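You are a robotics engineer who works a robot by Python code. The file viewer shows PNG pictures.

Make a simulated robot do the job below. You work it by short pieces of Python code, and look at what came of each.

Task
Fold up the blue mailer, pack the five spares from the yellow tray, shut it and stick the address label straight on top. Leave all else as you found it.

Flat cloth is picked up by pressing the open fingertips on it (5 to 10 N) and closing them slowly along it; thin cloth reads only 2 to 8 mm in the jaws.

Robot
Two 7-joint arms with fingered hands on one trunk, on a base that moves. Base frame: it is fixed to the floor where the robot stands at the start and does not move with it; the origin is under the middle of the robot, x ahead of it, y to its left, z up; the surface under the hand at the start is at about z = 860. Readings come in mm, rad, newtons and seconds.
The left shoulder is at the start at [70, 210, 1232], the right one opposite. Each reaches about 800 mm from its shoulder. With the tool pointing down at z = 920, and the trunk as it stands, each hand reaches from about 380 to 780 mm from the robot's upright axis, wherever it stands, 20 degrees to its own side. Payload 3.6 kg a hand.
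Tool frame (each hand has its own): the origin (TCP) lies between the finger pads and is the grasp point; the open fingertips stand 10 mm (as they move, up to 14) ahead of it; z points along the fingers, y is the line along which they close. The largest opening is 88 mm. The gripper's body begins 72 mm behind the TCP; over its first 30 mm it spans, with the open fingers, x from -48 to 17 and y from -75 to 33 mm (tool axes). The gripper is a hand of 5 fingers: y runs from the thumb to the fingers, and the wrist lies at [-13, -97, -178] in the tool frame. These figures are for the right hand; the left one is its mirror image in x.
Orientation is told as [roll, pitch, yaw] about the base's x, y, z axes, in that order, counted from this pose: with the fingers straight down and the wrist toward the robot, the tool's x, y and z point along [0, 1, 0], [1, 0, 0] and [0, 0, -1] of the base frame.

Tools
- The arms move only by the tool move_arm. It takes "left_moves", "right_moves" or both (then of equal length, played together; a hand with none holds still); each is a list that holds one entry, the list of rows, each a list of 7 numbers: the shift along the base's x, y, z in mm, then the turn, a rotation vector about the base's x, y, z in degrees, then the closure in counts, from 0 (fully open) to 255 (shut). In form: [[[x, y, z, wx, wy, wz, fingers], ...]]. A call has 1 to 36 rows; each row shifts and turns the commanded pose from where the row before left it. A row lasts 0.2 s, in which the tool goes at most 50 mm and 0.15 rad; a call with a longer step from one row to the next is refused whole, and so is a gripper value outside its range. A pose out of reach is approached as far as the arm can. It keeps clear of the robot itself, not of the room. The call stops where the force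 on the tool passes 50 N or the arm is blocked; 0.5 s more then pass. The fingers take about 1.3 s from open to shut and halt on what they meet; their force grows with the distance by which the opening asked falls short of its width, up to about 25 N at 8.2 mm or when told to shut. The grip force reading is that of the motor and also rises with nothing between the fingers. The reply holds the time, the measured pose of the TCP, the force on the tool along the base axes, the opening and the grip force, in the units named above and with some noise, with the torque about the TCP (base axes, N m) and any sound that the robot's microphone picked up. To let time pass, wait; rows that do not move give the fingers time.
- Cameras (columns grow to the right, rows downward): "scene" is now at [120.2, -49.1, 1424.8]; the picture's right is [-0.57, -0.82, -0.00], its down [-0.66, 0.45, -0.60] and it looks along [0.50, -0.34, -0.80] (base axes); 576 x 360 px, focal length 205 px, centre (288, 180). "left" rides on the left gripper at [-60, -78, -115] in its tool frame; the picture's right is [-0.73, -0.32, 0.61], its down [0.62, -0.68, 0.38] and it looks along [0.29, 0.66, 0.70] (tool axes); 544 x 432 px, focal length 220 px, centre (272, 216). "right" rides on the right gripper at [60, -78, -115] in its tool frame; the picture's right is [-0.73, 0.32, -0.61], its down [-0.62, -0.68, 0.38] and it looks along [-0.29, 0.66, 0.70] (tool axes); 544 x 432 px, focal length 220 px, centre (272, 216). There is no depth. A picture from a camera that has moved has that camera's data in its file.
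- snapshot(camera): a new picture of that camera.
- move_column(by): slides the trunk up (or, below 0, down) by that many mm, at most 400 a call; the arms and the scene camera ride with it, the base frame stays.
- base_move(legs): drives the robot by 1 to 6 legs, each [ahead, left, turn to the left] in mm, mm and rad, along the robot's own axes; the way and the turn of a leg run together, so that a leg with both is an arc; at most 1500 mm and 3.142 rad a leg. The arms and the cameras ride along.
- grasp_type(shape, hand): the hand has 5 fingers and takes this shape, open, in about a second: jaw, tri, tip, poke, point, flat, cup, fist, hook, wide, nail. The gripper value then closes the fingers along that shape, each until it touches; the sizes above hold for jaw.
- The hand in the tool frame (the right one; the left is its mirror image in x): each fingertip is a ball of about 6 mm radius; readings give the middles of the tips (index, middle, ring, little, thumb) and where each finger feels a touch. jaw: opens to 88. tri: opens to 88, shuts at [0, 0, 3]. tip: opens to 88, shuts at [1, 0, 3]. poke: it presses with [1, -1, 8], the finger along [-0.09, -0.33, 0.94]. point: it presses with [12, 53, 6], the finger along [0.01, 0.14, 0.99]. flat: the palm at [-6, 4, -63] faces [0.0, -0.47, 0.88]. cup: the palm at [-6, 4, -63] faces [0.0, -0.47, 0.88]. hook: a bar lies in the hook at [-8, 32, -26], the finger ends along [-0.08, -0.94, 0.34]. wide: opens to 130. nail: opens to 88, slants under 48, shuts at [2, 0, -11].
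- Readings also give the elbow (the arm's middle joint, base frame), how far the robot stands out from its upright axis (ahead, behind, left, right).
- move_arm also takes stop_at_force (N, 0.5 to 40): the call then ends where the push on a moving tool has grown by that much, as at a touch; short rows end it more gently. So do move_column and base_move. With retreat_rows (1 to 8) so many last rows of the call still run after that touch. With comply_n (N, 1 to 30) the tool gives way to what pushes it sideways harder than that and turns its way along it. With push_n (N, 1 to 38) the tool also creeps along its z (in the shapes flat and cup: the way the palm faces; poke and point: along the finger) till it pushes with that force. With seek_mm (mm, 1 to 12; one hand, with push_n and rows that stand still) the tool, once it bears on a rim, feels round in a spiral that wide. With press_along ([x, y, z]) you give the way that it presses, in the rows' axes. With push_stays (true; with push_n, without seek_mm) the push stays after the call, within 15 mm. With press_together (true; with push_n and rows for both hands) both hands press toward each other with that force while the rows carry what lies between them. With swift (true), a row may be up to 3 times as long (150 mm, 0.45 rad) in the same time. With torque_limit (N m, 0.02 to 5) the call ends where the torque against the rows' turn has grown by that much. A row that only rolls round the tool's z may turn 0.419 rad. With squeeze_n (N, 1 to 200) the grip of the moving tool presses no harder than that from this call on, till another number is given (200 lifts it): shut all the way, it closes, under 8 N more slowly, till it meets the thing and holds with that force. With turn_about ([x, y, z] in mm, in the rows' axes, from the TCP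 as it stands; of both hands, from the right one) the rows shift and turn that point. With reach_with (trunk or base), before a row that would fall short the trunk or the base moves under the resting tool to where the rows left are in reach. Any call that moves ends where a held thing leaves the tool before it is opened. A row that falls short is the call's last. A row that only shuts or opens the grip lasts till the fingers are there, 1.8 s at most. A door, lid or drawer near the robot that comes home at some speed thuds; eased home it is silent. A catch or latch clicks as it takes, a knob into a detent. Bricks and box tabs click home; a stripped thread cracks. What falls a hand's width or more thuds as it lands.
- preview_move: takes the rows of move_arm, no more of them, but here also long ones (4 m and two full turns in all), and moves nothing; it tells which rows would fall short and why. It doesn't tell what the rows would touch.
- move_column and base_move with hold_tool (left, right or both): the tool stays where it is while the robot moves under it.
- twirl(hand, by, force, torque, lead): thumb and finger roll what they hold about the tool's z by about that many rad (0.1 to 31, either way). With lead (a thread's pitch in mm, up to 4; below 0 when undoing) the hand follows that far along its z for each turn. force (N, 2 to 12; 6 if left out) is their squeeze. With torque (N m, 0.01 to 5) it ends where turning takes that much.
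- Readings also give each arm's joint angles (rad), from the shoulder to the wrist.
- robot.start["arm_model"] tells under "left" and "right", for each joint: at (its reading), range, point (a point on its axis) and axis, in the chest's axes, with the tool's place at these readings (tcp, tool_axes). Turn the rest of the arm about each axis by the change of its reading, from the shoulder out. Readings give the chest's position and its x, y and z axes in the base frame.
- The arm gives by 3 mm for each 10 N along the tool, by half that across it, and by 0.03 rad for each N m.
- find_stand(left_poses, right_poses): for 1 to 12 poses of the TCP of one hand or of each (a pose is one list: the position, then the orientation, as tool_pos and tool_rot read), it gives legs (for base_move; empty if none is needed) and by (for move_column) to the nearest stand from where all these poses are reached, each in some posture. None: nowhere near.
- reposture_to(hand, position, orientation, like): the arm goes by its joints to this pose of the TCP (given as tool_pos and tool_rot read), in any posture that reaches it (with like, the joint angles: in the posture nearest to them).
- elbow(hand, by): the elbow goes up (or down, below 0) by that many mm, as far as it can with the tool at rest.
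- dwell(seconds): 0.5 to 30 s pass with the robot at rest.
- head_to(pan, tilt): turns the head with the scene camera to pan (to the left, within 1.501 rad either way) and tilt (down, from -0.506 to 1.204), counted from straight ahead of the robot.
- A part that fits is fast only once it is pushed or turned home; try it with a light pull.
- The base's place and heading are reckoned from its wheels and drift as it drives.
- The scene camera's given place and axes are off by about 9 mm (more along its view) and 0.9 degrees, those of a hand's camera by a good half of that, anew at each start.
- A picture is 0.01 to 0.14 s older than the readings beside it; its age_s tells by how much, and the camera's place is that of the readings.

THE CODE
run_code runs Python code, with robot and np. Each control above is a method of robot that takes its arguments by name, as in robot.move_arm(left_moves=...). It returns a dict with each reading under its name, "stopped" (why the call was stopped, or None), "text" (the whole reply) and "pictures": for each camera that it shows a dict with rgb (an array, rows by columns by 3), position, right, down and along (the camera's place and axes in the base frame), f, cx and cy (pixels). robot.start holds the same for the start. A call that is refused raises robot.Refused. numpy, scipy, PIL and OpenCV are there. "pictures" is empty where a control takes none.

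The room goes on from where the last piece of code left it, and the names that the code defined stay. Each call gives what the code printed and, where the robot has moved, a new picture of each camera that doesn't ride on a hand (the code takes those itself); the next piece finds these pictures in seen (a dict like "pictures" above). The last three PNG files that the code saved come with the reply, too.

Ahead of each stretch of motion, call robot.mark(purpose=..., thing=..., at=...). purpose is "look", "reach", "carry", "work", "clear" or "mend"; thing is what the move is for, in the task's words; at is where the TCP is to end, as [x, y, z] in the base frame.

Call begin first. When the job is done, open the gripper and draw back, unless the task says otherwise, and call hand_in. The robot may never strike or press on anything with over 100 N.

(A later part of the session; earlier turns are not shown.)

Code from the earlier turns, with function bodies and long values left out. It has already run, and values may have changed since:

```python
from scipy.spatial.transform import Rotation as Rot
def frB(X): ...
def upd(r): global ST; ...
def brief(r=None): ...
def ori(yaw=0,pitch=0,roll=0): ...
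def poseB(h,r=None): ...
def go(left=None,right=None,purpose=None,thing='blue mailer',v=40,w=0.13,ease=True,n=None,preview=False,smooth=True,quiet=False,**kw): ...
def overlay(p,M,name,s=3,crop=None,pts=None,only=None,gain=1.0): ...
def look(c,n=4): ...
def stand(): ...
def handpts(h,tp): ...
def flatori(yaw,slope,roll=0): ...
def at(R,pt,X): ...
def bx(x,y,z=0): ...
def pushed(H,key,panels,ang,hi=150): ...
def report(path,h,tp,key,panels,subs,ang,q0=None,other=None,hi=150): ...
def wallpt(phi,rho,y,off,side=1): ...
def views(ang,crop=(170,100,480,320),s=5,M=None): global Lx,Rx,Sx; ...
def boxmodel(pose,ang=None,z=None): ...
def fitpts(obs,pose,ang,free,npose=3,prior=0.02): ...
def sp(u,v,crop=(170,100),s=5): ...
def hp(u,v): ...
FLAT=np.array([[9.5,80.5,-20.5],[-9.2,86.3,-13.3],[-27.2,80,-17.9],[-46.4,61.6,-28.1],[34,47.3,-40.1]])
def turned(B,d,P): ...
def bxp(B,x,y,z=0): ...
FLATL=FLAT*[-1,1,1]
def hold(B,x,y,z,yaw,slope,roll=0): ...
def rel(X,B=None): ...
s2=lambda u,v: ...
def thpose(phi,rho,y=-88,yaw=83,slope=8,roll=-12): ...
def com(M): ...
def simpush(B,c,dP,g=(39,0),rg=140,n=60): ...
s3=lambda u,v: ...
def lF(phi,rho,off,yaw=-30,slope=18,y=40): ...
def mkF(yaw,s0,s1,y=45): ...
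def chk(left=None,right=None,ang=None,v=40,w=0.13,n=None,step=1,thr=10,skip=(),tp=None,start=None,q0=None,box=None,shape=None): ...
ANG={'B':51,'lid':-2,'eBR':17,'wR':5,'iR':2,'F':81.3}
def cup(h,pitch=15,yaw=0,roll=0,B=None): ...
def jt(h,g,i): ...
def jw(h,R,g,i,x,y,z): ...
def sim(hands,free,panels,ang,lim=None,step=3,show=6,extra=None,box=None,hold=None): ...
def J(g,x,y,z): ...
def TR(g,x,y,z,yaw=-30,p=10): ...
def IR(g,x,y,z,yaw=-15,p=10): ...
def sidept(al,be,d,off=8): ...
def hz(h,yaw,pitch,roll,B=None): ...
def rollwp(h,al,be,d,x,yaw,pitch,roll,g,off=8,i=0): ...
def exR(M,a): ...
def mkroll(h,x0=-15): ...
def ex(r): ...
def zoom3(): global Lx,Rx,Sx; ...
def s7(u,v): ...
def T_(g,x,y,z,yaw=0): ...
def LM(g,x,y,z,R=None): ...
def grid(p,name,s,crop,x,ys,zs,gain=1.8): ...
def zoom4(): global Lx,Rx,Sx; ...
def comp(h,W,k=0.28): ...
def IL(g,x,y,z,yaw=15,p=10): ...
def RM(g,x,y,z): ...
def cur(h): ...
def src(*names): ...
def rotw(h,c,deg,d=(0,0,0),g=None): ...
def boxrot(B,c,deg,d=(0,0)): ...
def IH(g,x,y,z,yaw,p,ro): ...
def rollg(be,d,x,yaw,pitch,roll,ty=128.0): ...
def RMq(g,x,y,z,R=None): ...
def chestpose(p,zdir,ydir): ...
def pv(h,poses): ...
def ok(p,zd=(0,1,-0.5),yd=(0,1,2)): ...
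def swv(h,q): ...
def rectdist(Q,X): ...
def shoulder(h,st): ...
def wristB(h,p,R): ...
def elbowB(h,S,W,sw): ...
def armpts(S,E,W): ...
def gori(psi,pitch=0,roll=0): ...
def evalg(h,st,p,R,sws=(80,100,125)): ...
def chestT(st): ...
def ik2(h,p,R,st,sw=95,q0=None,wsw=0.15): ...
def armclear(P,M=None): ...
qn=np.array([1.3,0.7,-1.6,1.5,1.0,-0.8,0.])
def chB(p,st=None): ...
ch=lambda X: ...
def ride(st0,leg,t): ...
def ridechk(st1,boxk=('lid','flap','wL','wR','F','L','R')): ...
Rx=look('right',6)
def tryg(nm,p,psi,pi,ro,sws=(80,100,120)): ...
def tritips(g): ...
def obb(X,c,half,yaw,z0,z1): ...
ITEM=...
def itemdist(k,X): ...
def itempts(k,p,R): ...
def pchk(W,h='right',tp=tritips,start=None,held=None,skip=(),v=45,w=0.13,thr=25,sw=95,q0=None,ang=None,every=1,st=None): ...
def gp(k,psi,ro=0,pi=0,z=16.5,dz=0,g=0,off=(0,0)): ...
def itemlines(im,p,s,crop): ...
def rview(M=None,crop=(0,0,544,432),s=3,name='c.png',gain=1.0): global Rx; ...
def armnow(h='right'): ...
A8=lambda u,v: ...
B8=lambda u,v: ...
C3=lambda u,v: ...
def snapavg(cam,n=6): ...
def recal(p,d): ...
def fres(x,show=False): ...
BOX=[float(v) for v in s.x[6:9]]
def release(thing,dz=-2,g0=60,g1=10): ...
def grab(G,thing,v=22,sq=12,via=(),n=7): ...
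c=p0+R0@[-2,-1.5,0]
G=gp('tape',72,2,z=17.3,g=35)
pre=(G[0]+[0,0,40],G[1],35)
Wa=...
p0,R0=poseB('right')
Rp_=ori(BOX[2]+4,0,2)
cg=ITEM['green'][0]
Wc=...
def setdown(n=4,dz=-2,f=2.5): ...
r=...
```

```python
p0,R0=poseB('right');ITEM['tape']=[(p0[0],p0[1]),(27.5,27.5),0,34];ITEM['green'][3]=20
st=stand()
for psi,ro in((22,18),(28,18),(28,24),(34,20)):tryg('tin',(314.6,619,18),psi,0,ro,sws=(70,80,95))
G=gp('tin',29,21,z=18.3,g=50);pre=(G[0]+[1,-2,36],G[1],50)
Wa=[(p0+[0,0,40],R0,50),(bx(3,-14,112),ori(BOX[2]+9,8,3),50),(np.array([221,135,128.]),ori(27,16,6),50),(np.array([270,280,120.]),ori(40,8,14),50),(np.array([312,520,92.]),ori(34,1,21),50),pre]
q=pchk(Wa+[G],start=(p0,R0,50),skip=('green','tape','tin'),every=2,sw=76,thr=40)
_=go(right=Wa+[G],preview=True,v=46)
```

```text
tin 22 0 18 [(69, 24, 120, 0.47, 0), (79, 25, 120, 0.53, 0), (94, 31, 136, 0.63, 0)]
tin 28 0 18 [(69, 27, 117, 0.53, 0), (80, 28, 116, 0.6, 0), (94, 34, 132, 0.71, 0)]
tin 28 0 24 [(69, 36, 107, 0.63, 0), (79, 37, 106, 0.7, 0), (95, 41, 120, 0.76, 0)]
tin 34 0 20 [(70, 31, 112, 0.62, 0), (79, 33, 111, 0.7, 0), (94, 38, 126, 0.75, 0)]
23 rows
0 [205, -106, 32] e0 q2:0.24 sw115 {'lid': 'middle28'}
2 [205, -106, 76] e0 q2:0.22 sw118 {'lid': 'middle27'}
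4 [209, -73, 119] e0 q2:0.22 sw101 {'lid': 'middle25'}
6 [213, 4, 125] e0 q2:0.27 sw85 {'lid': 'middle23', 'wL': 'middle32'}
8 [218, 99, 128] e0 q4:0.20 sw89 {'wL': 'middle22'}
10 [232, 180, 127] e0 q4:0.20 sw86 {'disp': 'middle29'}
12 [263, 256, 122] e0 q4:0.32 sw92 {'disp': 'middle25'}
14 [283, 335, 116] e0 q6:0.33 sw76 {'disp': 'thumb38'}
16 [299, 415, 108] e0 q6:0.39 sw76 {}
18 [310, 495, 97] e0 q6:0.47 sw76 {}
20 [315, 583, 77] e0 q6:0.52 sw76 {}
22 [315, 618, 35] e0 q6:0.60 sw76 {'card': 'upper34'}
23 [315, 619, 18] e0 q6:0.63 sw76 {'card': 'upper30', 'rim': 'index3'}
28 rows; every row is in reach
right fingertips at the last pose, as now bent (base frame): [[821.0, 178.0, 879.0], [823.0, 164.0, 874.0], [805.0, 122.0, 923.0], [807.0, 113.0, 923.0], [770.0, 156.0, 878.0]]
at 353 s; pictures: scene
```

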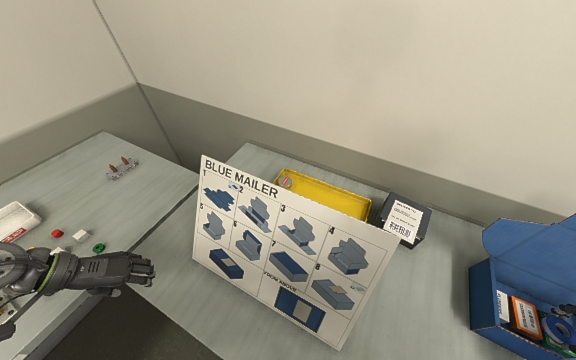

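```python
r=release('tape roll',dz=0,g1=50)
r=go(right=Wa,purpose='reach',thing='tin',v=46);armnow();rview(s=3,crop=(120,60,420,360));Sx=look('scene');overlay(Sx,None,'a.png',3)
```

```text
release None 69.7 [-0.6, -0.5, 0.2] None []
t 360.2 stopped None
left B [-152.7  742.8   88.1] rot [-0.006 -0.002 -0.965] F [ 0.7  0.1 -0.1] gap 49.9 gf 0.0 q [ 0.99  1.93 -1.56  2.32 -1.07  0.69  1.87]
right B [314.7 615.7  56.3] rot [ 0.37  -0.001  0.291] F [-0.3 -0.6  0.6] gap 69.7 gf 0.1 q [ 1.12  0.4  -1.38  1.4   0.73 -0.87  1.24]
 err right [-1.  -1.1  2. ] [ 0.2  0.  -0. ]
["right joints allow a turn about the tool's z of: [1.396, -0.524]"]
swivel 75 {'card': 42, 'box': 101}
at 360 s; pictures: scene, c.png, a.png
```

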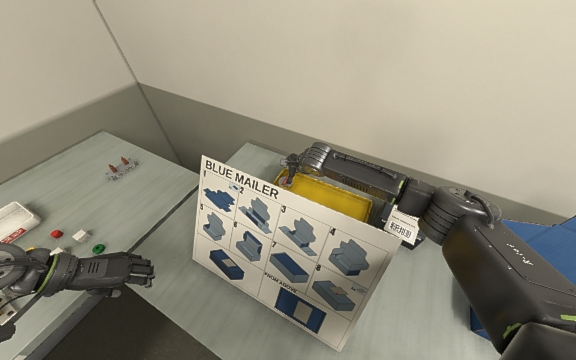

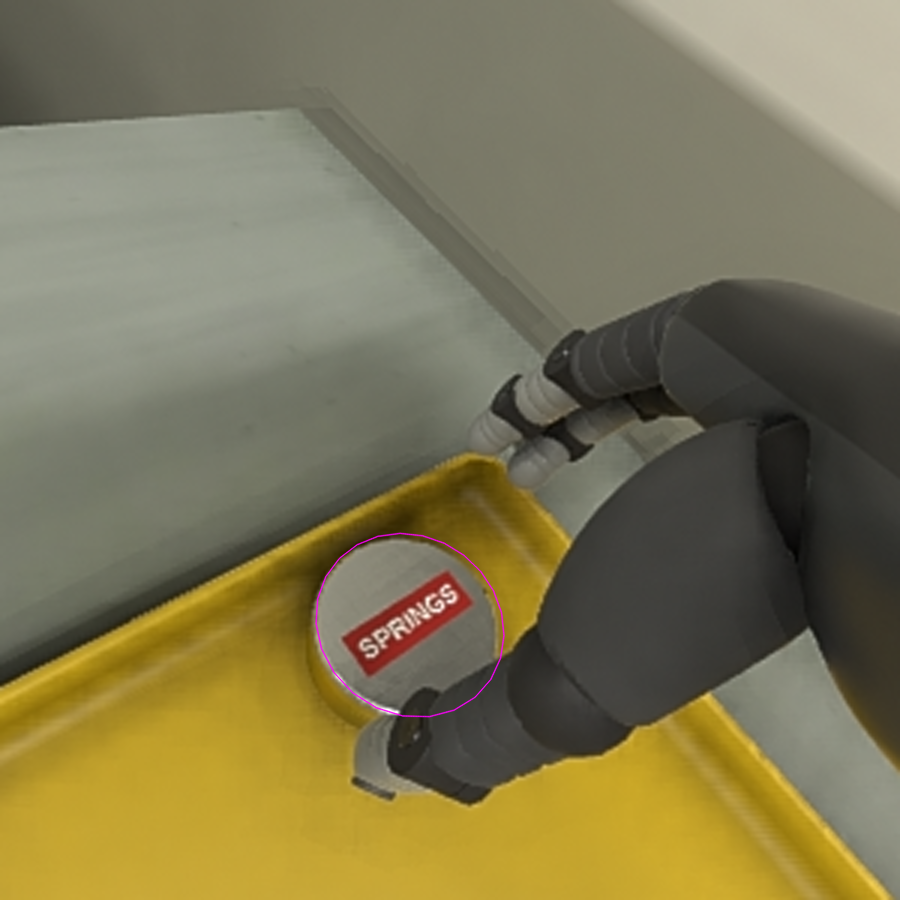

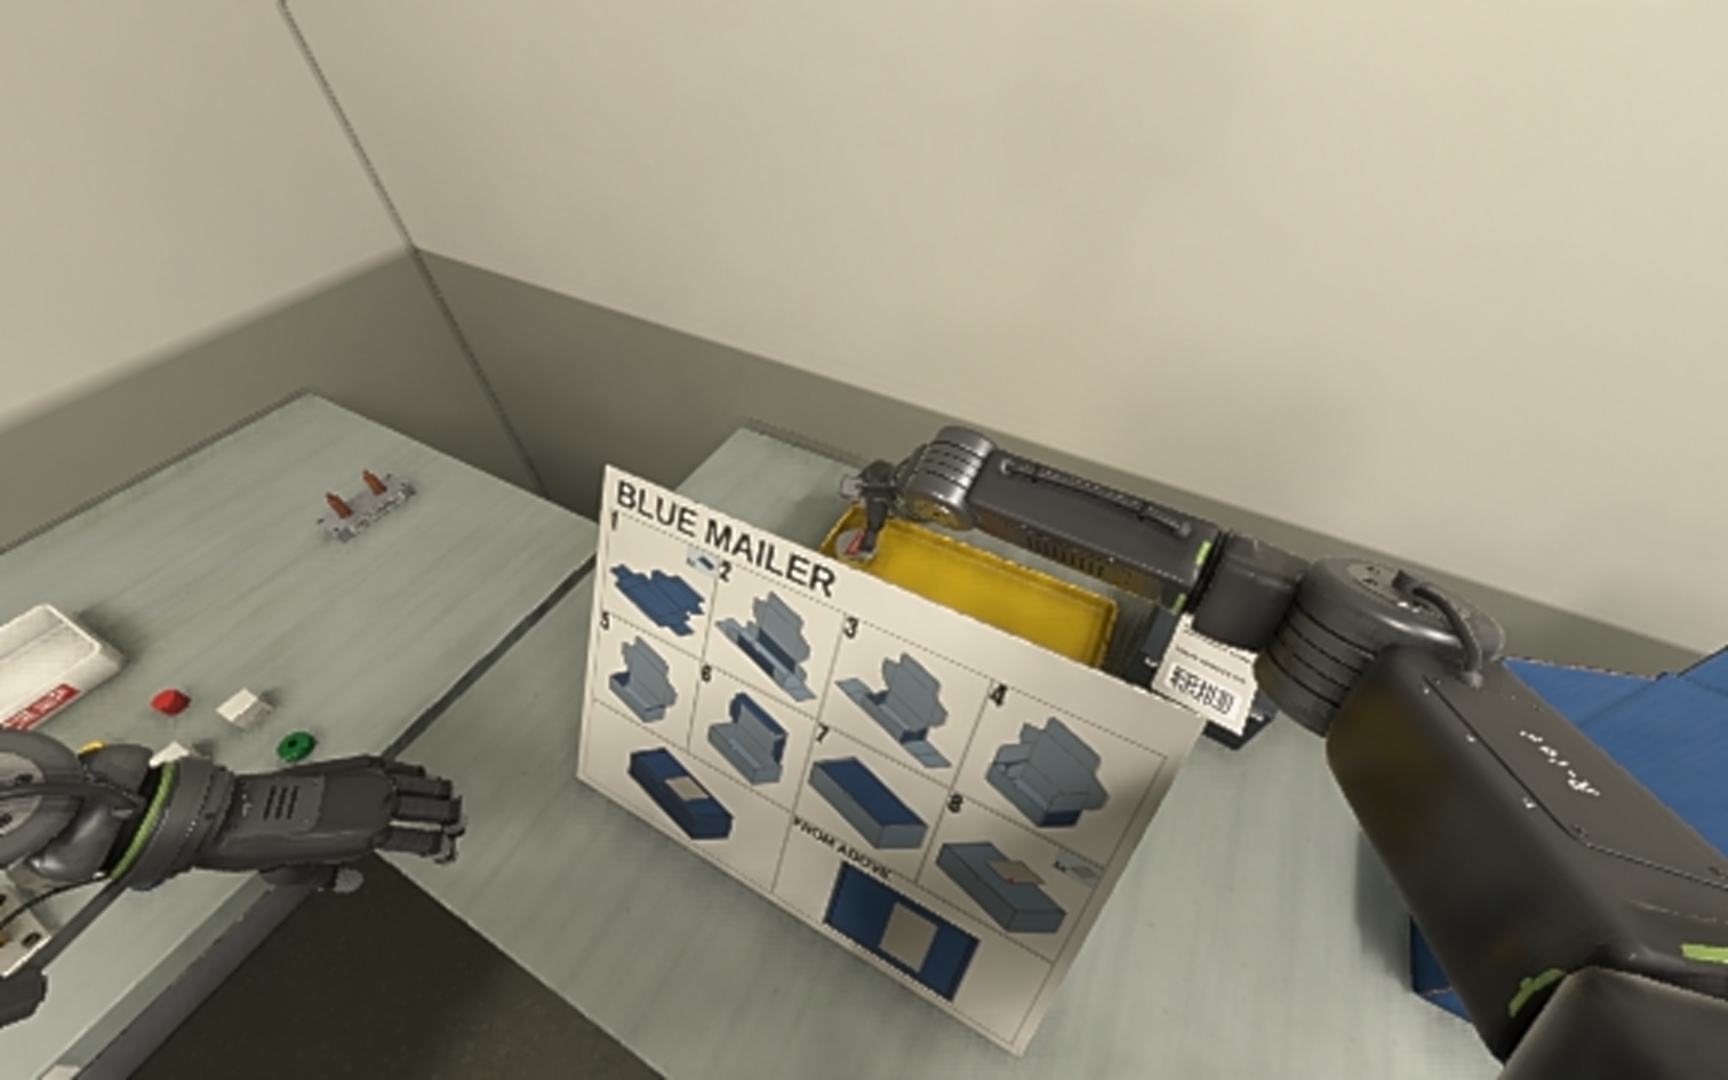

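```python
ITEM['tin'][0]=(313.8,618.5)
G=gp('tin',29,21,z=17.6,g=60)
okk=grab(G,'tin',sq=12);armnow();rview(s=3,crop=(120,60,420,360))
p0,R0=poseB('right');Rp_=ori(BOX[2]+2,0,21);held=itempts('tin',p0,R0);cw=np.array(ITEM['white'][0])+[1.5,-2]
Wc=[(p0+[1,-3,38],R0,255),(np.array([312,520,95.]),ori(34,1,21),255),(np.array([270,280,124.]),ori(36,8,18),255),(np.array([219,130,128.]),ori(22,15,16),255),(np.array([cw[0]+1,cw[1]+6,112]),ori(BOX[2]+6,6,19),255),(np.array([cw[0],cw[1],72]),Rp_,255),(np.array([cw[0],cw[1],41]),Rp_,255)]
q=pchk([(a,b,100) for a,b,c in Wc],start=(p0,R0,100),held=held,skip=('tin',),every=2,sw=78)
_=go(right=Wc,preview=True,v=46)
```

```text
None [314.4 618.6  17.3] [-0.8 -0.4  0.8] None
t 363.7 gap 39.3 gf 12.2 [[7.2, 21.4, 3.0], [-5.8, 20.9, 4.0], None, None, [0.3, -24.4, 2.0]] [[8.4, 25.9, 4.3], [-7.2, 25.1, 2.9], [-20.9, -5.8, -52.3], [-30.8, -7.2, -57.9], [-0.1, -28.9, 3.7]] [0.2, -0.2, 0.4]
swivel 74 {'card': 32, 'box': 110}
21 rows
0 [315, 619, 18] e0 q6:0.64 sw78 {'rim': 'index7'}
2 [316, 615, 58] e0 q6:0.56 sw78 {}
4 [313, 542, 90] e0 q6:0.51 sw78 {}
6 [307, 465, 105] e0 q6:0.46 sw78 {}
8 [294, 388, 116] e0 q6:0.41 sw78 {}
10 [277, 312, 122] e0 q6:0.36 sw78 {}
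12 [255, 237, 126] e0 q4:0.29 sw96 {}
14 [226, 164, 128] e0 q4:0.22 sw82 {}
16 [216, 81, 126] e0 q4:0.27 sw81 {'wL': 'middle22'}
18 [213, 7, 113] e0 q2:0.24 sw102 {}
20 [212, 0, 55] e0 q2:0.25 sw110 {'lid': 'middle25'}
21 [212, 0, 41] e0 q2:0.25 sw109 {'white': 'item3', 'orange': 'item7'}
21 rows; every row is in reach
right fingertips at the last pose, as now bent (base frame): [[593.0, -417.0, 899.0], [589.0, -430.0, 895.0], [552.0, -457.0, 942.0], [549.0, -466.0, 944.0], [537.0, -413.0, 898.0]]
at 364 s; pictures: scene, c.png
```

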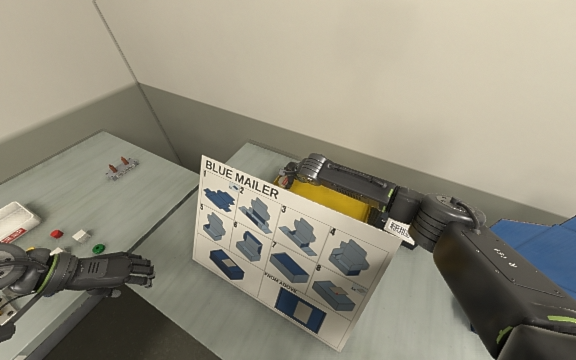

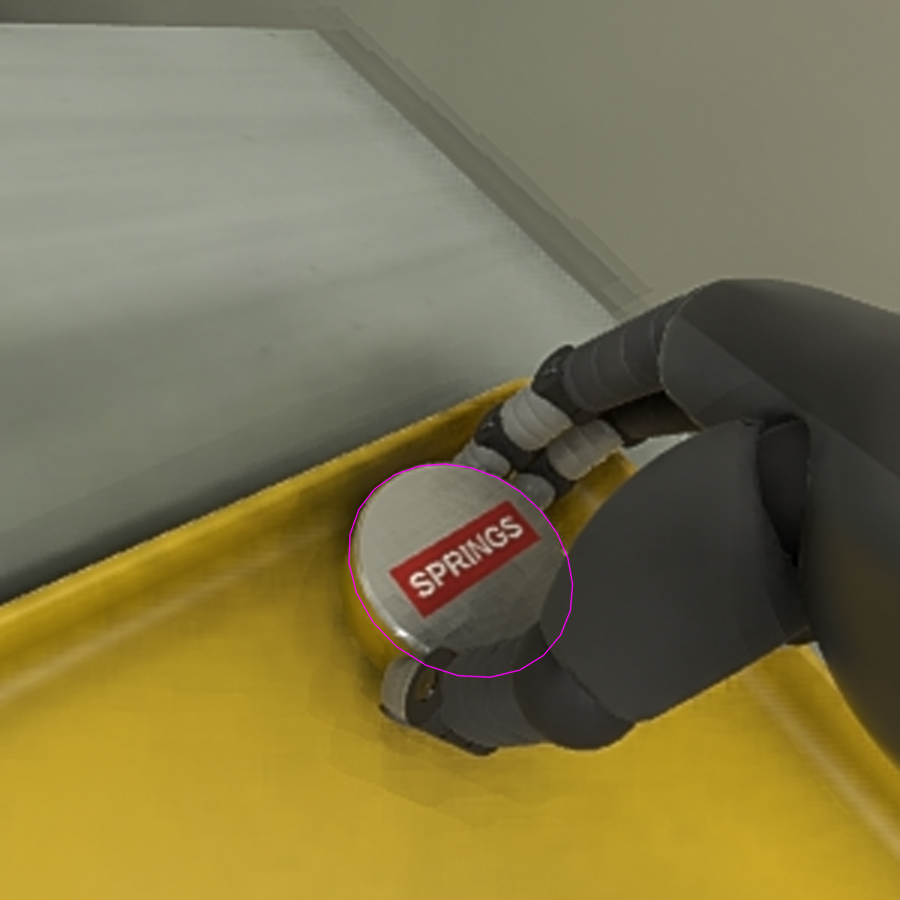

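```python
r=go(right=Wc,purpose='carry',thing='tin',v=46)
if not r['stopped']: r=setdown(n=5)
rview(boxmodel(BOX,ANG),s=2);Sx=look('scene');overlay(Sx,None,'a.png',3)
```

```text
t 369.3 stopped None
left B [-154.6  741.6   88.7] rot [-0.005 -0.003 -0.965] F [ 0.4 -0.2  0.3] gap 49.9 gf 0.1 q [ 0.99  1.93 -1.56  2.32 -1.07  0.7   1.87]
right B [215.3   1.7  41.1] rot [ 0.369  0.001 -0.206] F [ 0.6 -0.1 -0.7] gap 38.8 gf 11.7 q [ 1.23  2.17 -2.06  2.06  1.73 -0.08  0.16]
 err right [3.2 1.8 0.1] [ 0.1  0.1 -0.1]
['right_touch: [[6.6, 22.6, 2.5], [-6.0, 22.2, 3.3], -, -, [0.9, -23.5, 1.6]]', "right joints allow a turn about the tool's z of: [0.0, 0.0]"]
setdown stopped in row 5 (right hand): the force on the tool changed by as much as was asked; the commanded pose now lies on the row's line, as far along as the tool got [213.6   0.7  36. ] [0.6, 0.3, 1.5] 38.9
at 371 s; pictures: scene, c.png, a.png
```

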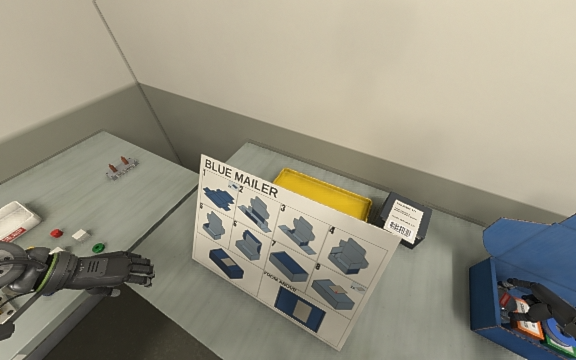

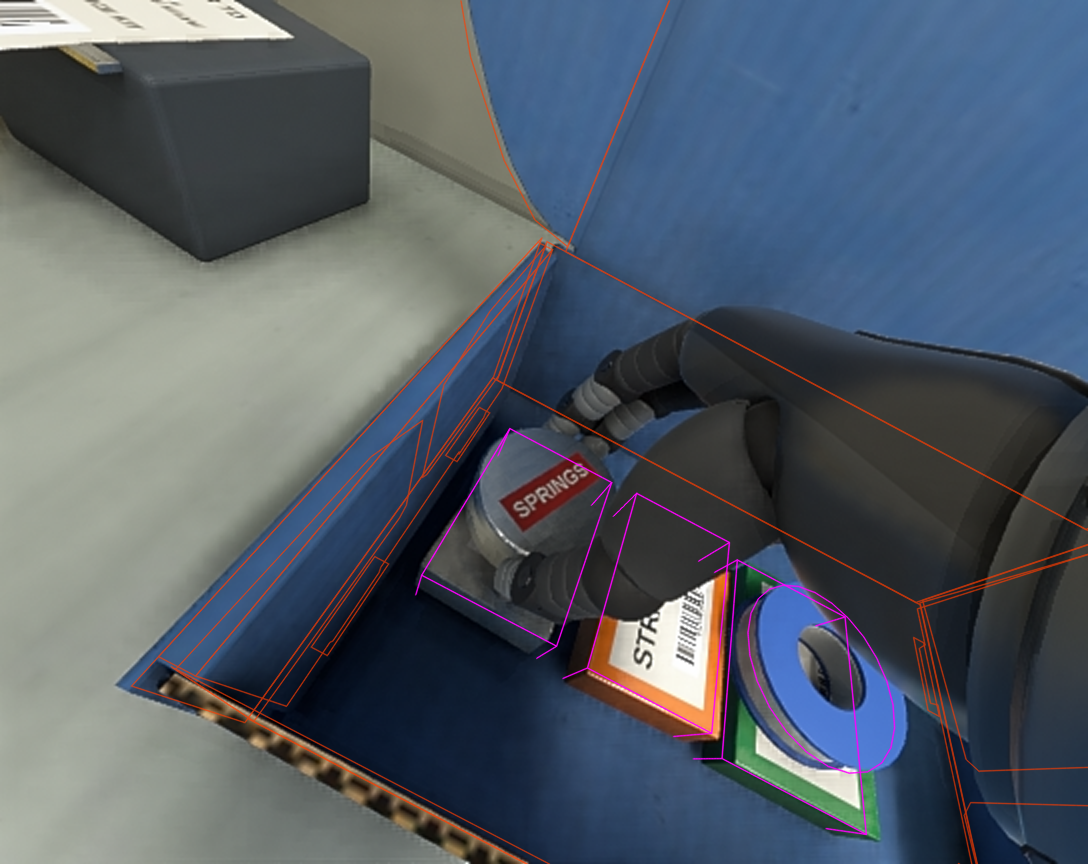

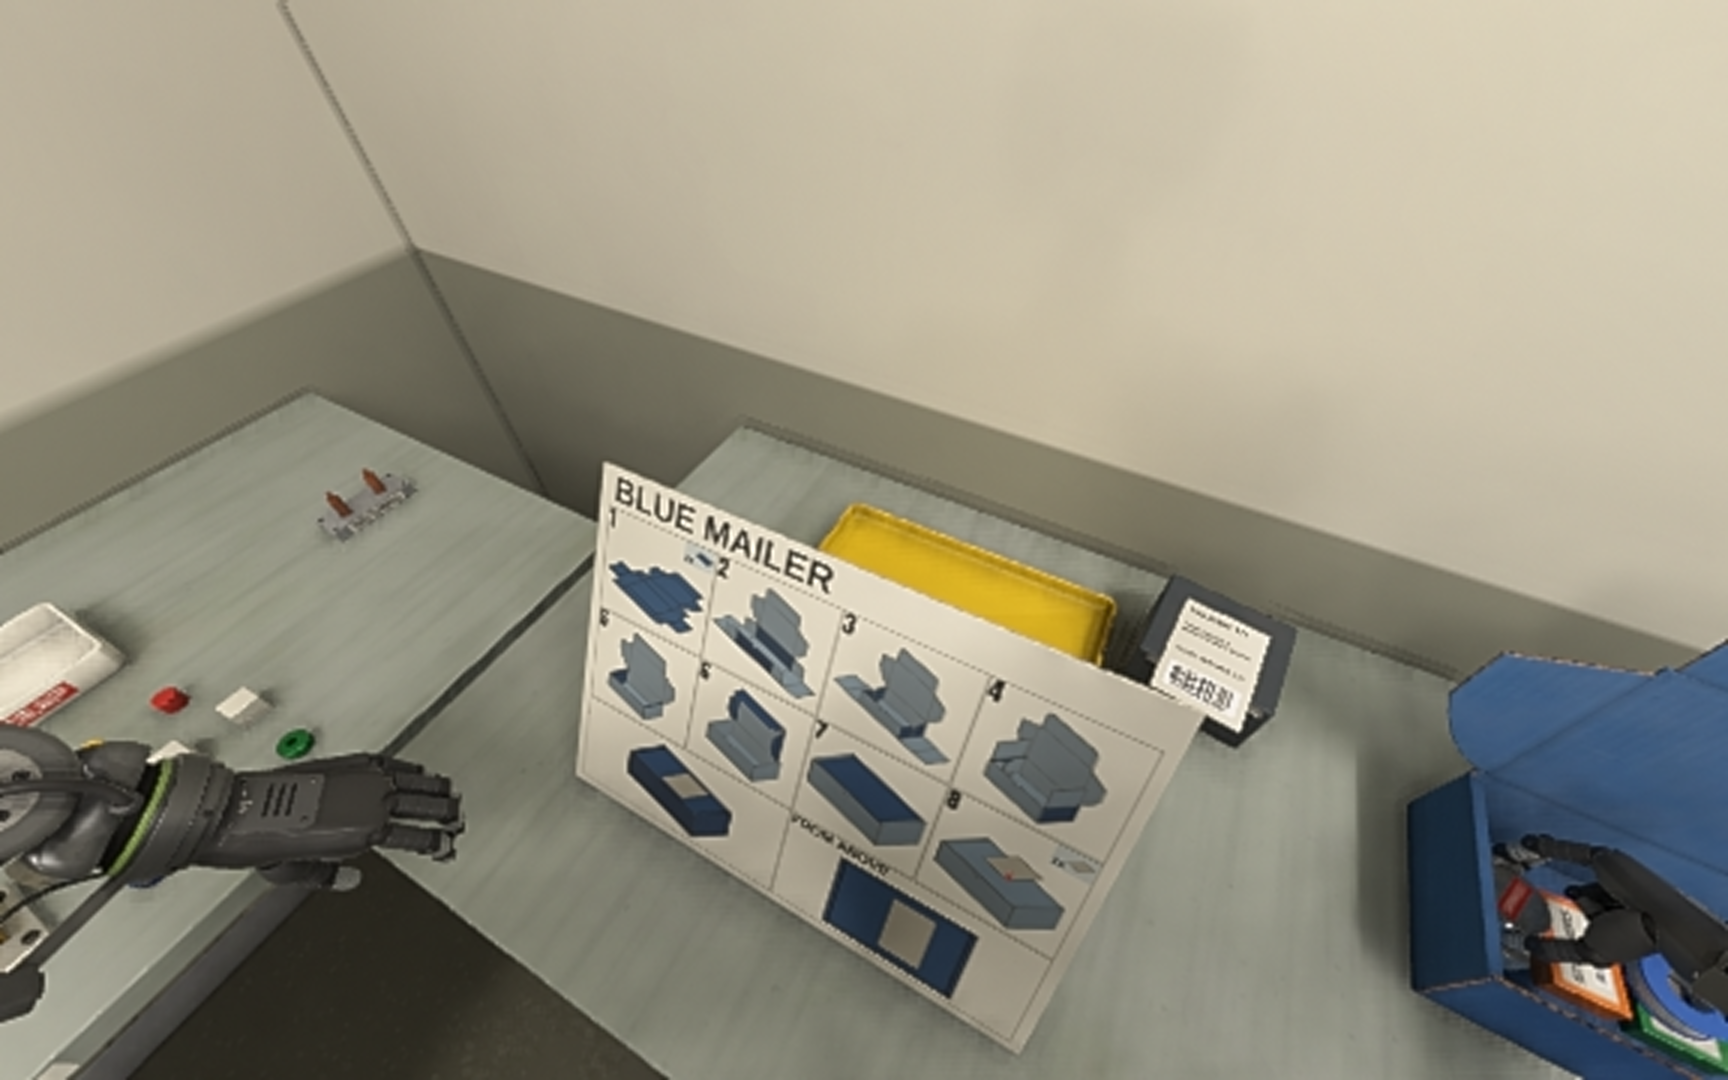

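```python
p0,R0=poseB('right');ITEM['tin']=[(p0[0]-1,p0[1]),(24.5,24.5),0,42]
Wt=[(p0+[0,-3,45],R0,70),(bx(-5,55,125),ori(BOX[2]+8,4,12),70),(chB((400,-440,205)),ori(stand()[2]-5,-8,0),70)]
q=pchk(Wt,start=(p0,R0,70),skip=('tin','white'),every=2,sw=105)
_=go(right=Wt,preview=True,v=46)
print(FLAT,FLATL);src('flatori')
```

```text
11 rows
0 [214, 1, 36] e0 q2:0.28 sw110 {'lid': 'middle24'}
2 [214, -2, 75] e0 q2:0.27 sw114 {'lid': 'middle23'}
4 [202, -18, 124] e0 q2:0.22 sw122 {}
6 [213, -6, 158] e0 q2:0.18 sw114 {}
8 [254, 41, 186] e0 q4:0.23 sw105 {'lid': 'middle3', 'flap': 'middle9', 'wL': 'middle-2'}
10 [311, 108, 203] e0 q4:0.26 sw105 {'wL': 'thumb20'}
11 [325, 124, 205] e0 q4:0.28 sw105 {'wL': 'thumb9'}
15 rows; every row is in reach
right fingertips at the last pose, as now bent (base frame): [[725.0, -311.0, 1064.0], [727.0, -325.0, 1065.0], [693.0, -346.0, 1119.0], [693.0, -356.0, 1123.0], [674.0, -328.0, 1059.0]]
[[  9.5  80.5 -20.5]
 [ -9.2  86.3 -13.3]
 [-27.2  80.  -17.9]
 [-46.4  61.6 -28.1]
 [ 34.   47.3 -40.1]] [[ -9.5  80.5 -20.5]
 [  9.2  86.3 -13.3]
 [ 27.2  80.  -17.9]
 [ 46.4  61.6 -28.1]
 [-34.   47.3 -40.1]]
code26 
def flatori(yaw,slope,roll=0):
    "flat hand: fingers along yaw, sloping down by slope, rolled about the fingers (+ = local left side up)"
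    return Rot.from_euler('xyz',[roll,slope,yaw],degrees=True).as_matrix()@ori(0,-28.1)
at 371 s; pictures: scene
```

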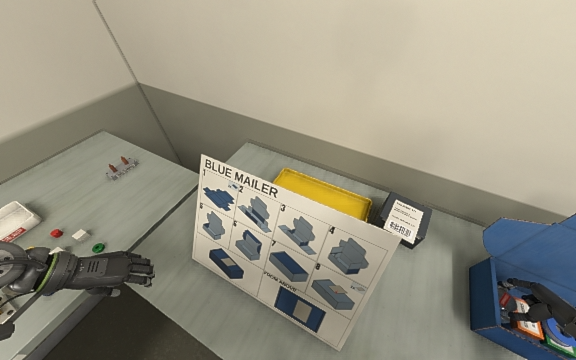

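```python
Wt=[(p0+[0,-3,45],R0,70),(bx(-2,66,115),ori(BOX[2]+8,4,14),70),(bx(-14,72,150),ori(BOX[2]+18,6,8),70)]
q=pchk(Wt,start=(p0,R0,70),skip=('tin','white'),every=2,sw=105)
_=go(right=Wt,preview=True,v=40)
r=release('tin',dz=0,g1=70)
r=go(right=Wt,purpose='clear',thing='tin',v=40);rview(boxmodel(BOX,ANG),s=2);Rpack=Rx
ST3=(-368,-62,0)
leg,cl_=ridechk(ST3);print(leg,cl_)
```

```text
7 rows
0 [214, 1, 36] e0 q2:0.28 sw110 {'lid': 'middle24'}
2 [214, -2, 76] e0 q2:0.27 sw114 {'lid': 'middle23'}
4 [205, -8, 119] e0 q2:0.24 sw118 {}
6 [195, -3, 149] e0 q2:0.19 sw114 {}
7 [193, -1, 154] e0 q2:0.19 sw111 {}
10 rows; every row is in reach
right fingertips at the last pose, as now bent (base frame): [[569.0, -408.0, 1008.0], [570.0, -422.0, 1007.0], [548.0, -446.0, 1065.0], [549.0, -456.0, 1068.0], [517.0, -419.0, 1015.0]]
release None 64.9 [0.3, -0.3, -0.5] None []
t 374.4 stopped None
left B [-154.9  741.7   88.7] rot [-0.005 -0.003 -0.965] F [-0.2  0.2 -0.7] gap 49.9 gf 0.1 q [ 0.99  1.93 -1.56  2.32 -1.07  0.7   1.87]
right B [191.6  -3.  153.2] rot [0.141 0.106 0.07 ] F [-0.1 -0.1 -0.3] gap 65.2 gf 0.0 q [ 1.13  2.39 -1.58  2.24  1.81 -0.59 -0.04]
 err right [-1.5 -1.7 -0.6] [ 0.1  0.1 -0.3]
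["right joints allow a turn about the tool's z of: [0.175, -1.571]"]
[-224.55324936792462, -352.16289205467433, -0.47967549799530257] [50. 50.]
at 374 s; pictures: scene, c.png
```

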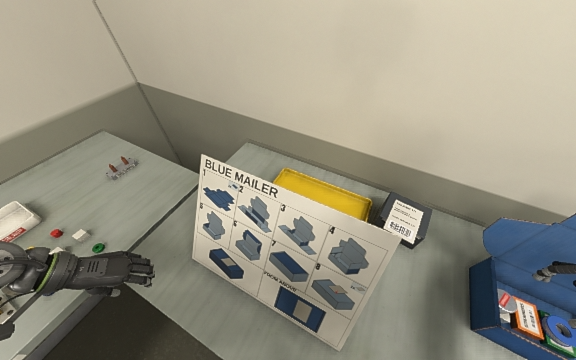

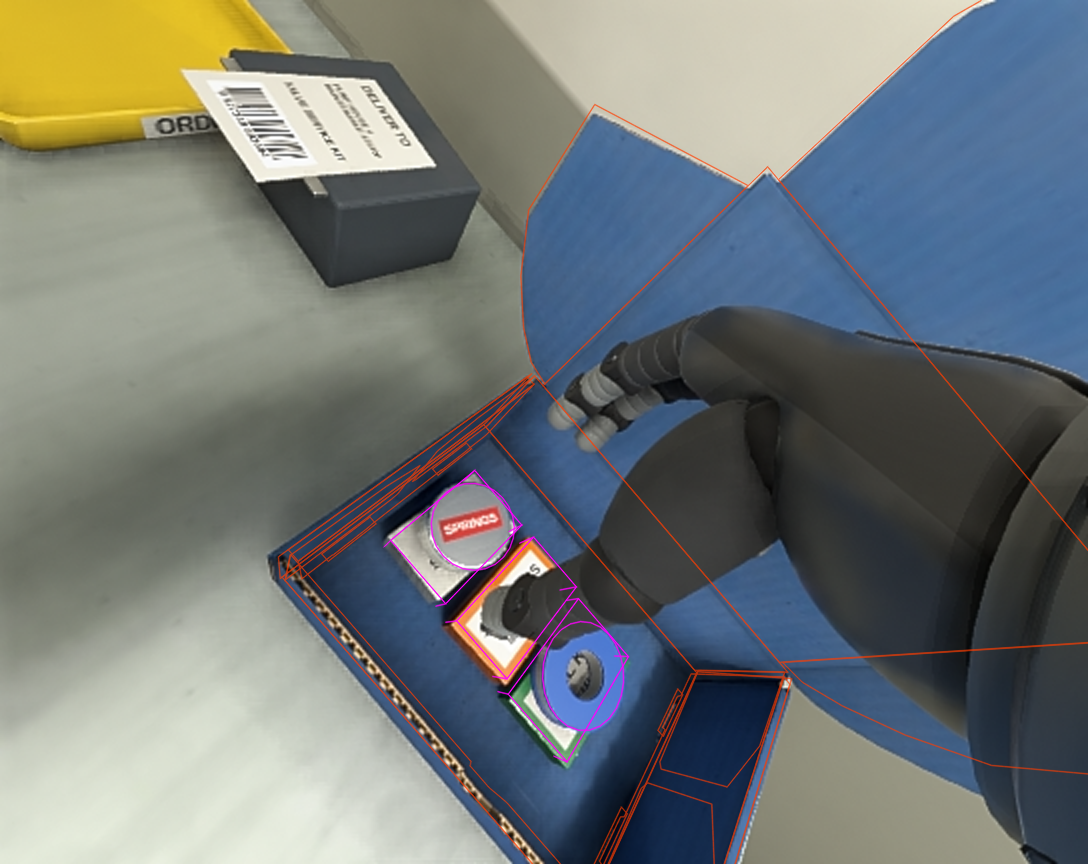

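```python
def lidpt(th,a,b=0,y=0):
    t=np.radians(th);Bq=np.radians(ANG['B']);return np.array([76.7+74.8*np.cos(Bq)-a*np.sin(t)-b*np.cos(t),y,74.8*np.sin(Bq)+a*np.cos(t)-b*np.sin(t)])
def flappt(th,ph,d,off=0,y=0):
    "off>0: on the outer face"
    t=np.radians(th+ph);return lidpt(th,149.5,0,y)+np.array([-d*np.sin(t)+off*np.cos(t),0,d*np.cos(t)+off*np.sin(t)])
def tt(h,g,i):
    t=tritips(g)[i].copy()
    if h=='left':t[0]*=-1
    return t
def tw(h,R,g,i,X): return (*at(R,tt(h,g,i) if np.isscalar(i) else np.array(i,float),bx(*X)),g)
def oB(pitch=0,yaw=0,roll=0): return ori(BOX[2]+yaw,pitch,roll)
def mkflap(th0=-6.5,y=0):
    P=[tw('right',oB(p),255,(0,0,3),flappt(th,ph,54,0,y)) for th,ph,p in((th0,0,-16),(th0+1,12,-28),(th0+1,28,-42),(-4,52,-59),(-2,80,-74))]
    P+=[tw('right',oB(p),g,1,flappt(th,ph,54,7,y-7)) for th,ph,p,g in((0,97,-76,205),(2,113,-76,150))]
    return P
def FO(h,f,n):
    "flat hand: fingers along f, palm facing n (box axes)"
    f=np.array(f,float);f/=np.linalg.norm(f);n=np.array(n,float);n-=f*(n@f);n/=np.linalg.norm(n)
    ft=np.array([0,.882,.471]);nt=np.array([0,-.471,.882])
    return Rot.from_euler('z',BOX[2],degrees=True).as_matrix()@np.c_[np.cross(f,n),f,n]@np.c_[np.cross(ft,nt),ft,nt].T
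def clap(h,pitch,yaw,lean=0):
    s=1 if h=='left' else -1;Rr=Rot.from_euler('z',-s*yaw,degrees=True)*Rot.from_euler('x',-s*lean,degrees=True)
    return FO(h,Rr.apply([np.cos(np.radians(pitch)),0,-np.sin(np.radians(pitch))]),Rr.apply([0,-s,0]))
def fw(h,R,X,i=1):
    s=1 if h=='left' else -1;return (*at(R,(FLATL if h=='left' else FLAT)[i],bx(X[0],s*X[1],X[2])),0)
flattips=lambda g:FLAT
def mksq(h,th0=-6.5):
    R=clap(h,40,22);l0=lidpt(th0,100);x0,z0=l0[0],l0[2]
    P=[fw(h,R,(x0+24,180,z0)),fw(h,R,(x0+14,172,z0)),fw(h,R,(x0-6,163,z0+3)),fw(h,R,(x0-22,146,z0+7)),fw(h,R,(x0-30,128,z0+11)),fw(h,R,lidpt(th0+4,114,30,115.5))]
    Q=[fw(h,clap(h,p,yw,ln),lidpt(th,114,30,115.5)) for th,p,yw,ln in((15,45,19,4),(32,52,15,9),(47,59,11,14),(59,65,8,18))]
    return P,Q
st=(*ST3,1229)
print('flap');q=pchk(mkflap()[1:],start=mkflap()[0],st=st,q0=qn,skip=('flap','lid'),every=3,v=20,sw=80)
for h in('right','left'):
    P,Q=mksq(h);print(h);q=pchk(P[1:]+Q,h=h,tp=flattips,start=P[0],st=st,q0=np.array([1.3,0.5,-1.6,1.2,0.5,-0.5,0.5]),skip=('flap','lid','wL','wR'),every=3,v=20,sw=90,thr=60);print(q.round(2))
```

```text
flap
13 rows
0 [308, -76, 284] e0 q6:0.26 sw102 {}
3 [289, -76, 283] e0 q6:0.25 sw113 {}
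6 [264, -75, 273] e1 q6:0.03 sw135 {}
9 [237, -74, 243] e0 q6:0.26 sw49 {}
12 [220, -74, 196] e0 q6:0.26 sw48 {}
13 [219, -74, 189] e0 q6:0.26 sw48 {}
right
12 rows
0 [253, -224, 230] e0 q6:0.76 sw90 {}
3 [221, -204, 233] e0 q6:0.81 sw90 {}
6 [194, -158, 246] e0 q4:0.67 sw90 {}
9 [150, -156, 225] e0 q4:0.53 sw90 {}
12 [145, -162, 192] e0 q4:0.59 sw90 {}
[ 1.34  1.06 -1.52  1.92  1.78 -0.66  2.1 ]
left
12 rows
0 [261, 74, 230] e0 q6:0.70 sw85 {'card': 'fore21'}
3 [227, 56, 233] e0 q6:0.80 sw90 {'card': 'fore38'}
6 [199, 11, 246] e0 q4:0.71 sw90 {}
9 [154, 12, 225] e0 q4:0.57 sw90 {}
12 [149, 17, 192] e0 q4:0.63 sw90 {'card': 'fore54'}
[ 1.37  0.98 -1.55  1.88  1.8  -0.67  2.08]
at 374 s; pictures: none, as the robot has not moved
```

```python
for sw in (60,80):
    q=np.array([1.0,0.6,-1.3,1.5,1.5,-0.8,0.3])
    for w_ in mkflap():
        q,e,mg,P=ik2('right',w_[0],w_[1],st,sw=sw,q0=q);print(sw,q.round(2),round(e),P[5].round(),P[3].round(),int(swv('right',q)[0]))
```

```text
60 [ 1.78  0.27 -1.71  1.34  0.92 -1.17  1.28] 0 [165. -85. 428.] [  -3. -325.  430.] 100
60 [ 1.83  0.33 -1.84  1.58  0.65 -1.18  1.59] 0 [123. -84. 395.] [  -9. -341.  441.] 107
60 [ 2.03  0.23 -2.21  1.74  0.43 -1.22  2.09] 0 [ 86. -83. 347.] [ -20. -316.  489.] 128
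60 [ 2.15 -0.01 -2.54  1.83  0.31 -1.38  2.55] 15 [ 58. -87. 292.] [ -31. -251.  517.] 151
60 [ 0.71  0.31 -1.11  1.77 -1.09 -1.14  1.48] 0 [ 37. -82. 196.] [ -95. -339.  150.] 48
60 [ 0.65  0.31 -1.13  1.74 -1.22 -1.14  1.57] 0 [ 28. -82. 164.] [-109. -339.  138.] 47
60 [ 0.6   0.3  -1.14  1.69 -1.29 -1.14  1.64] 0 [ 23. -82. 138.] [-120. -337.  129.] 46
80 [ 1.8   0.27 -1.73  1.34  0.93 -1.15  1.3 ] 0 [165. -85. 428.] [  -4. -324.  435.] 102
80 [ 1.86  0.32 -1.88  1.58  0.67 -1.16  1.62] 0 [123. -84. 395.] [ -10. -339.  448.] 109
80 [ 2.07  0.19 -2.27  1.74  0.46 -1.19  2.14] 0 [ 86. -83. 347.] [ -24. -307.  500.] 132
80 [ 2.15 -0.01 -2.54  1.83  0.31 -1.38  2.55] 15 [ 58. -87. 292.] [ -31. -251.  517.] 151
80 [ 0.72  0.31 -1.12  1.77 -1.09 -1.15  1.49] 0 [ 37. -82. 196.] [ -93. -341.  153.] 49
80 [ 0.66  0.31 -1.14  1.74 -1.21 -1.15  1.57] 0 [ 28. -82. 164.] [-107. -340.  140.] 48
80 [ 0.61  0.31 -1.15  1.69 -1.28 -1.15  1.64] 0 [ 23. -82. 138.] [-118. -338.  131.] 47
at 374 s; pictures: none, as the robot has not moved
```

```python
for st in((-420,-62,0,1229),(-445,-70,0,1229)):
  print(st)
  q=np.array([1.0,0.6,-1.3,1.5,1.5,-0.8,0.3])
  for w_ in mkflap(y=-60):
    q,e,mg,P=ik2('right',w_[0],w_[1],st,sw=65,q0=q);print(q.round(2),round(e),int(swv('right',q)[0]),round(swv('right',q)[2]))
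  h='left';P,Q=mksq(h);q=pchk(P[1:]+Q,h=h,tp=flattips,start=P[0],st=st,q0=np.array([1.3,0.5,-1.6,1.2,0.5,-0.5,0.5]),skip=('flap','lid','wL','wR'),every=6,v=20,sw=80,thr=90)
```

```text
(-420, -62, 0, 1229)
[ 1.58  0.31 -1.38  1.15  0.78 -1.15  0.95] 0 80 534
[ 1.49  0.42 -1.36  1.42  0.47 -1.15  1.16] 0 79 491
[ 1.2   0.44 -1.13  1.62  0.01 -1.17  1.18] 0 65 455
[ 1.03  0.48 -1.17  1.73 -0.48 -1.12  1.42] 0 65 432
[ 0.9   0.48 -1.24  1.67 -0.97 -1.12  1.71] 0 64 444
[ 0.83  0.47 -1.24  1.64 -1.1  -1.13  1.78] 0 63 450
[ 0.78  0.46 -1.24  1.6  -1.17 -1.14  1.83] 0 62 458
12 rows
0 [261, 74, 230] e0 q6:0.59 sw80 {'card': 'fore26'}
6 [199, 11, 246] e0 q6:0.68 sw80 {'card': 'fore75'}
12 [149, 17, 192] e0 q6:0.58 sw80 {'card': 'fore60'}
(-445, -70, 0, 1229)
[ 1.5   0.18 -1.17  0.93  0.66 -1.14  0.78] 0 68 560
[ 1.37  0.3  -1.14  1.26  0.37 -1.14  0.98] 0 66 517
[ 1.23  0.37 -1.13  1.48  0.01 -1.1   1.17] 0 65 481
[ 1.07  0.43 -1.18  1.6  -0.49 -1.07  1.44] 0 65 458
[ 0.94  0.42 -1.24  1.55 -0.98 -1.08  1.75] 0 64 468
[ 0.89  0.42 -1.26  1.52 -1.09 -1.11  1.83] 0 65 473
[ 0.85  0.4  -1.28  1.48 -1.15 -1.12  1.89] 0 65 481
12 rows
0 [261, 74, 230] e0 q6:0.53 sw80 {'card': 'fore34'}
6 [199, 11, 246] e0 q6:0.66 sw80 {'card': 'fore81'}
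12 [149, 17, 192] e0 q6:0.55 sw80 {'card': 'fore65'}
at 374 s; pictures: none, as the robot has not moved
```

```python
ST3=(-435,-72,0);leg,cl_=ridechk(ST3);print(leg,cl_)
if cl_.min()>25:
    robot.mark(purpose='reach',thing='blue mailer',at=[float(x) for x in frB([-210,-560,153])])
    r=upd(robot.base_move(legs=[leg]));brief(r);ex(r);print(stand())
views(ANG,crop=(150,70,420,260),s=6)
```

```text
[-292.6620120246145, -345.901283045968, -0.47967549799530257] [82. 50.]
t 377.6 stopped None
left B [-172.   257.5   88.1] rot [-0.007 -0.004 -1.448] F [ 1.3 -0.7 -1.2] gap 49.9 gf 0.0 q [ 0.99  1.93 -1.56  2.32 -1.07  0.7   1.87]
right B [-210.9 -561.5  151.7] rot [ 0.138  0.103 -0.412] F [-0.5 -0.3  1.2] gap 65.2 gf 0.2 q [ 1.13  2.39 -1.58  2.25  1.8  -0.59 -0.03]
[]
(np.float64(-433.51341821890145), np.float64(-69.65031388417282), np.float64(-0.4769588314173568), np.float64(1233.3))
at 378 s; pictures: scene, a.png, b.png, c.png
```

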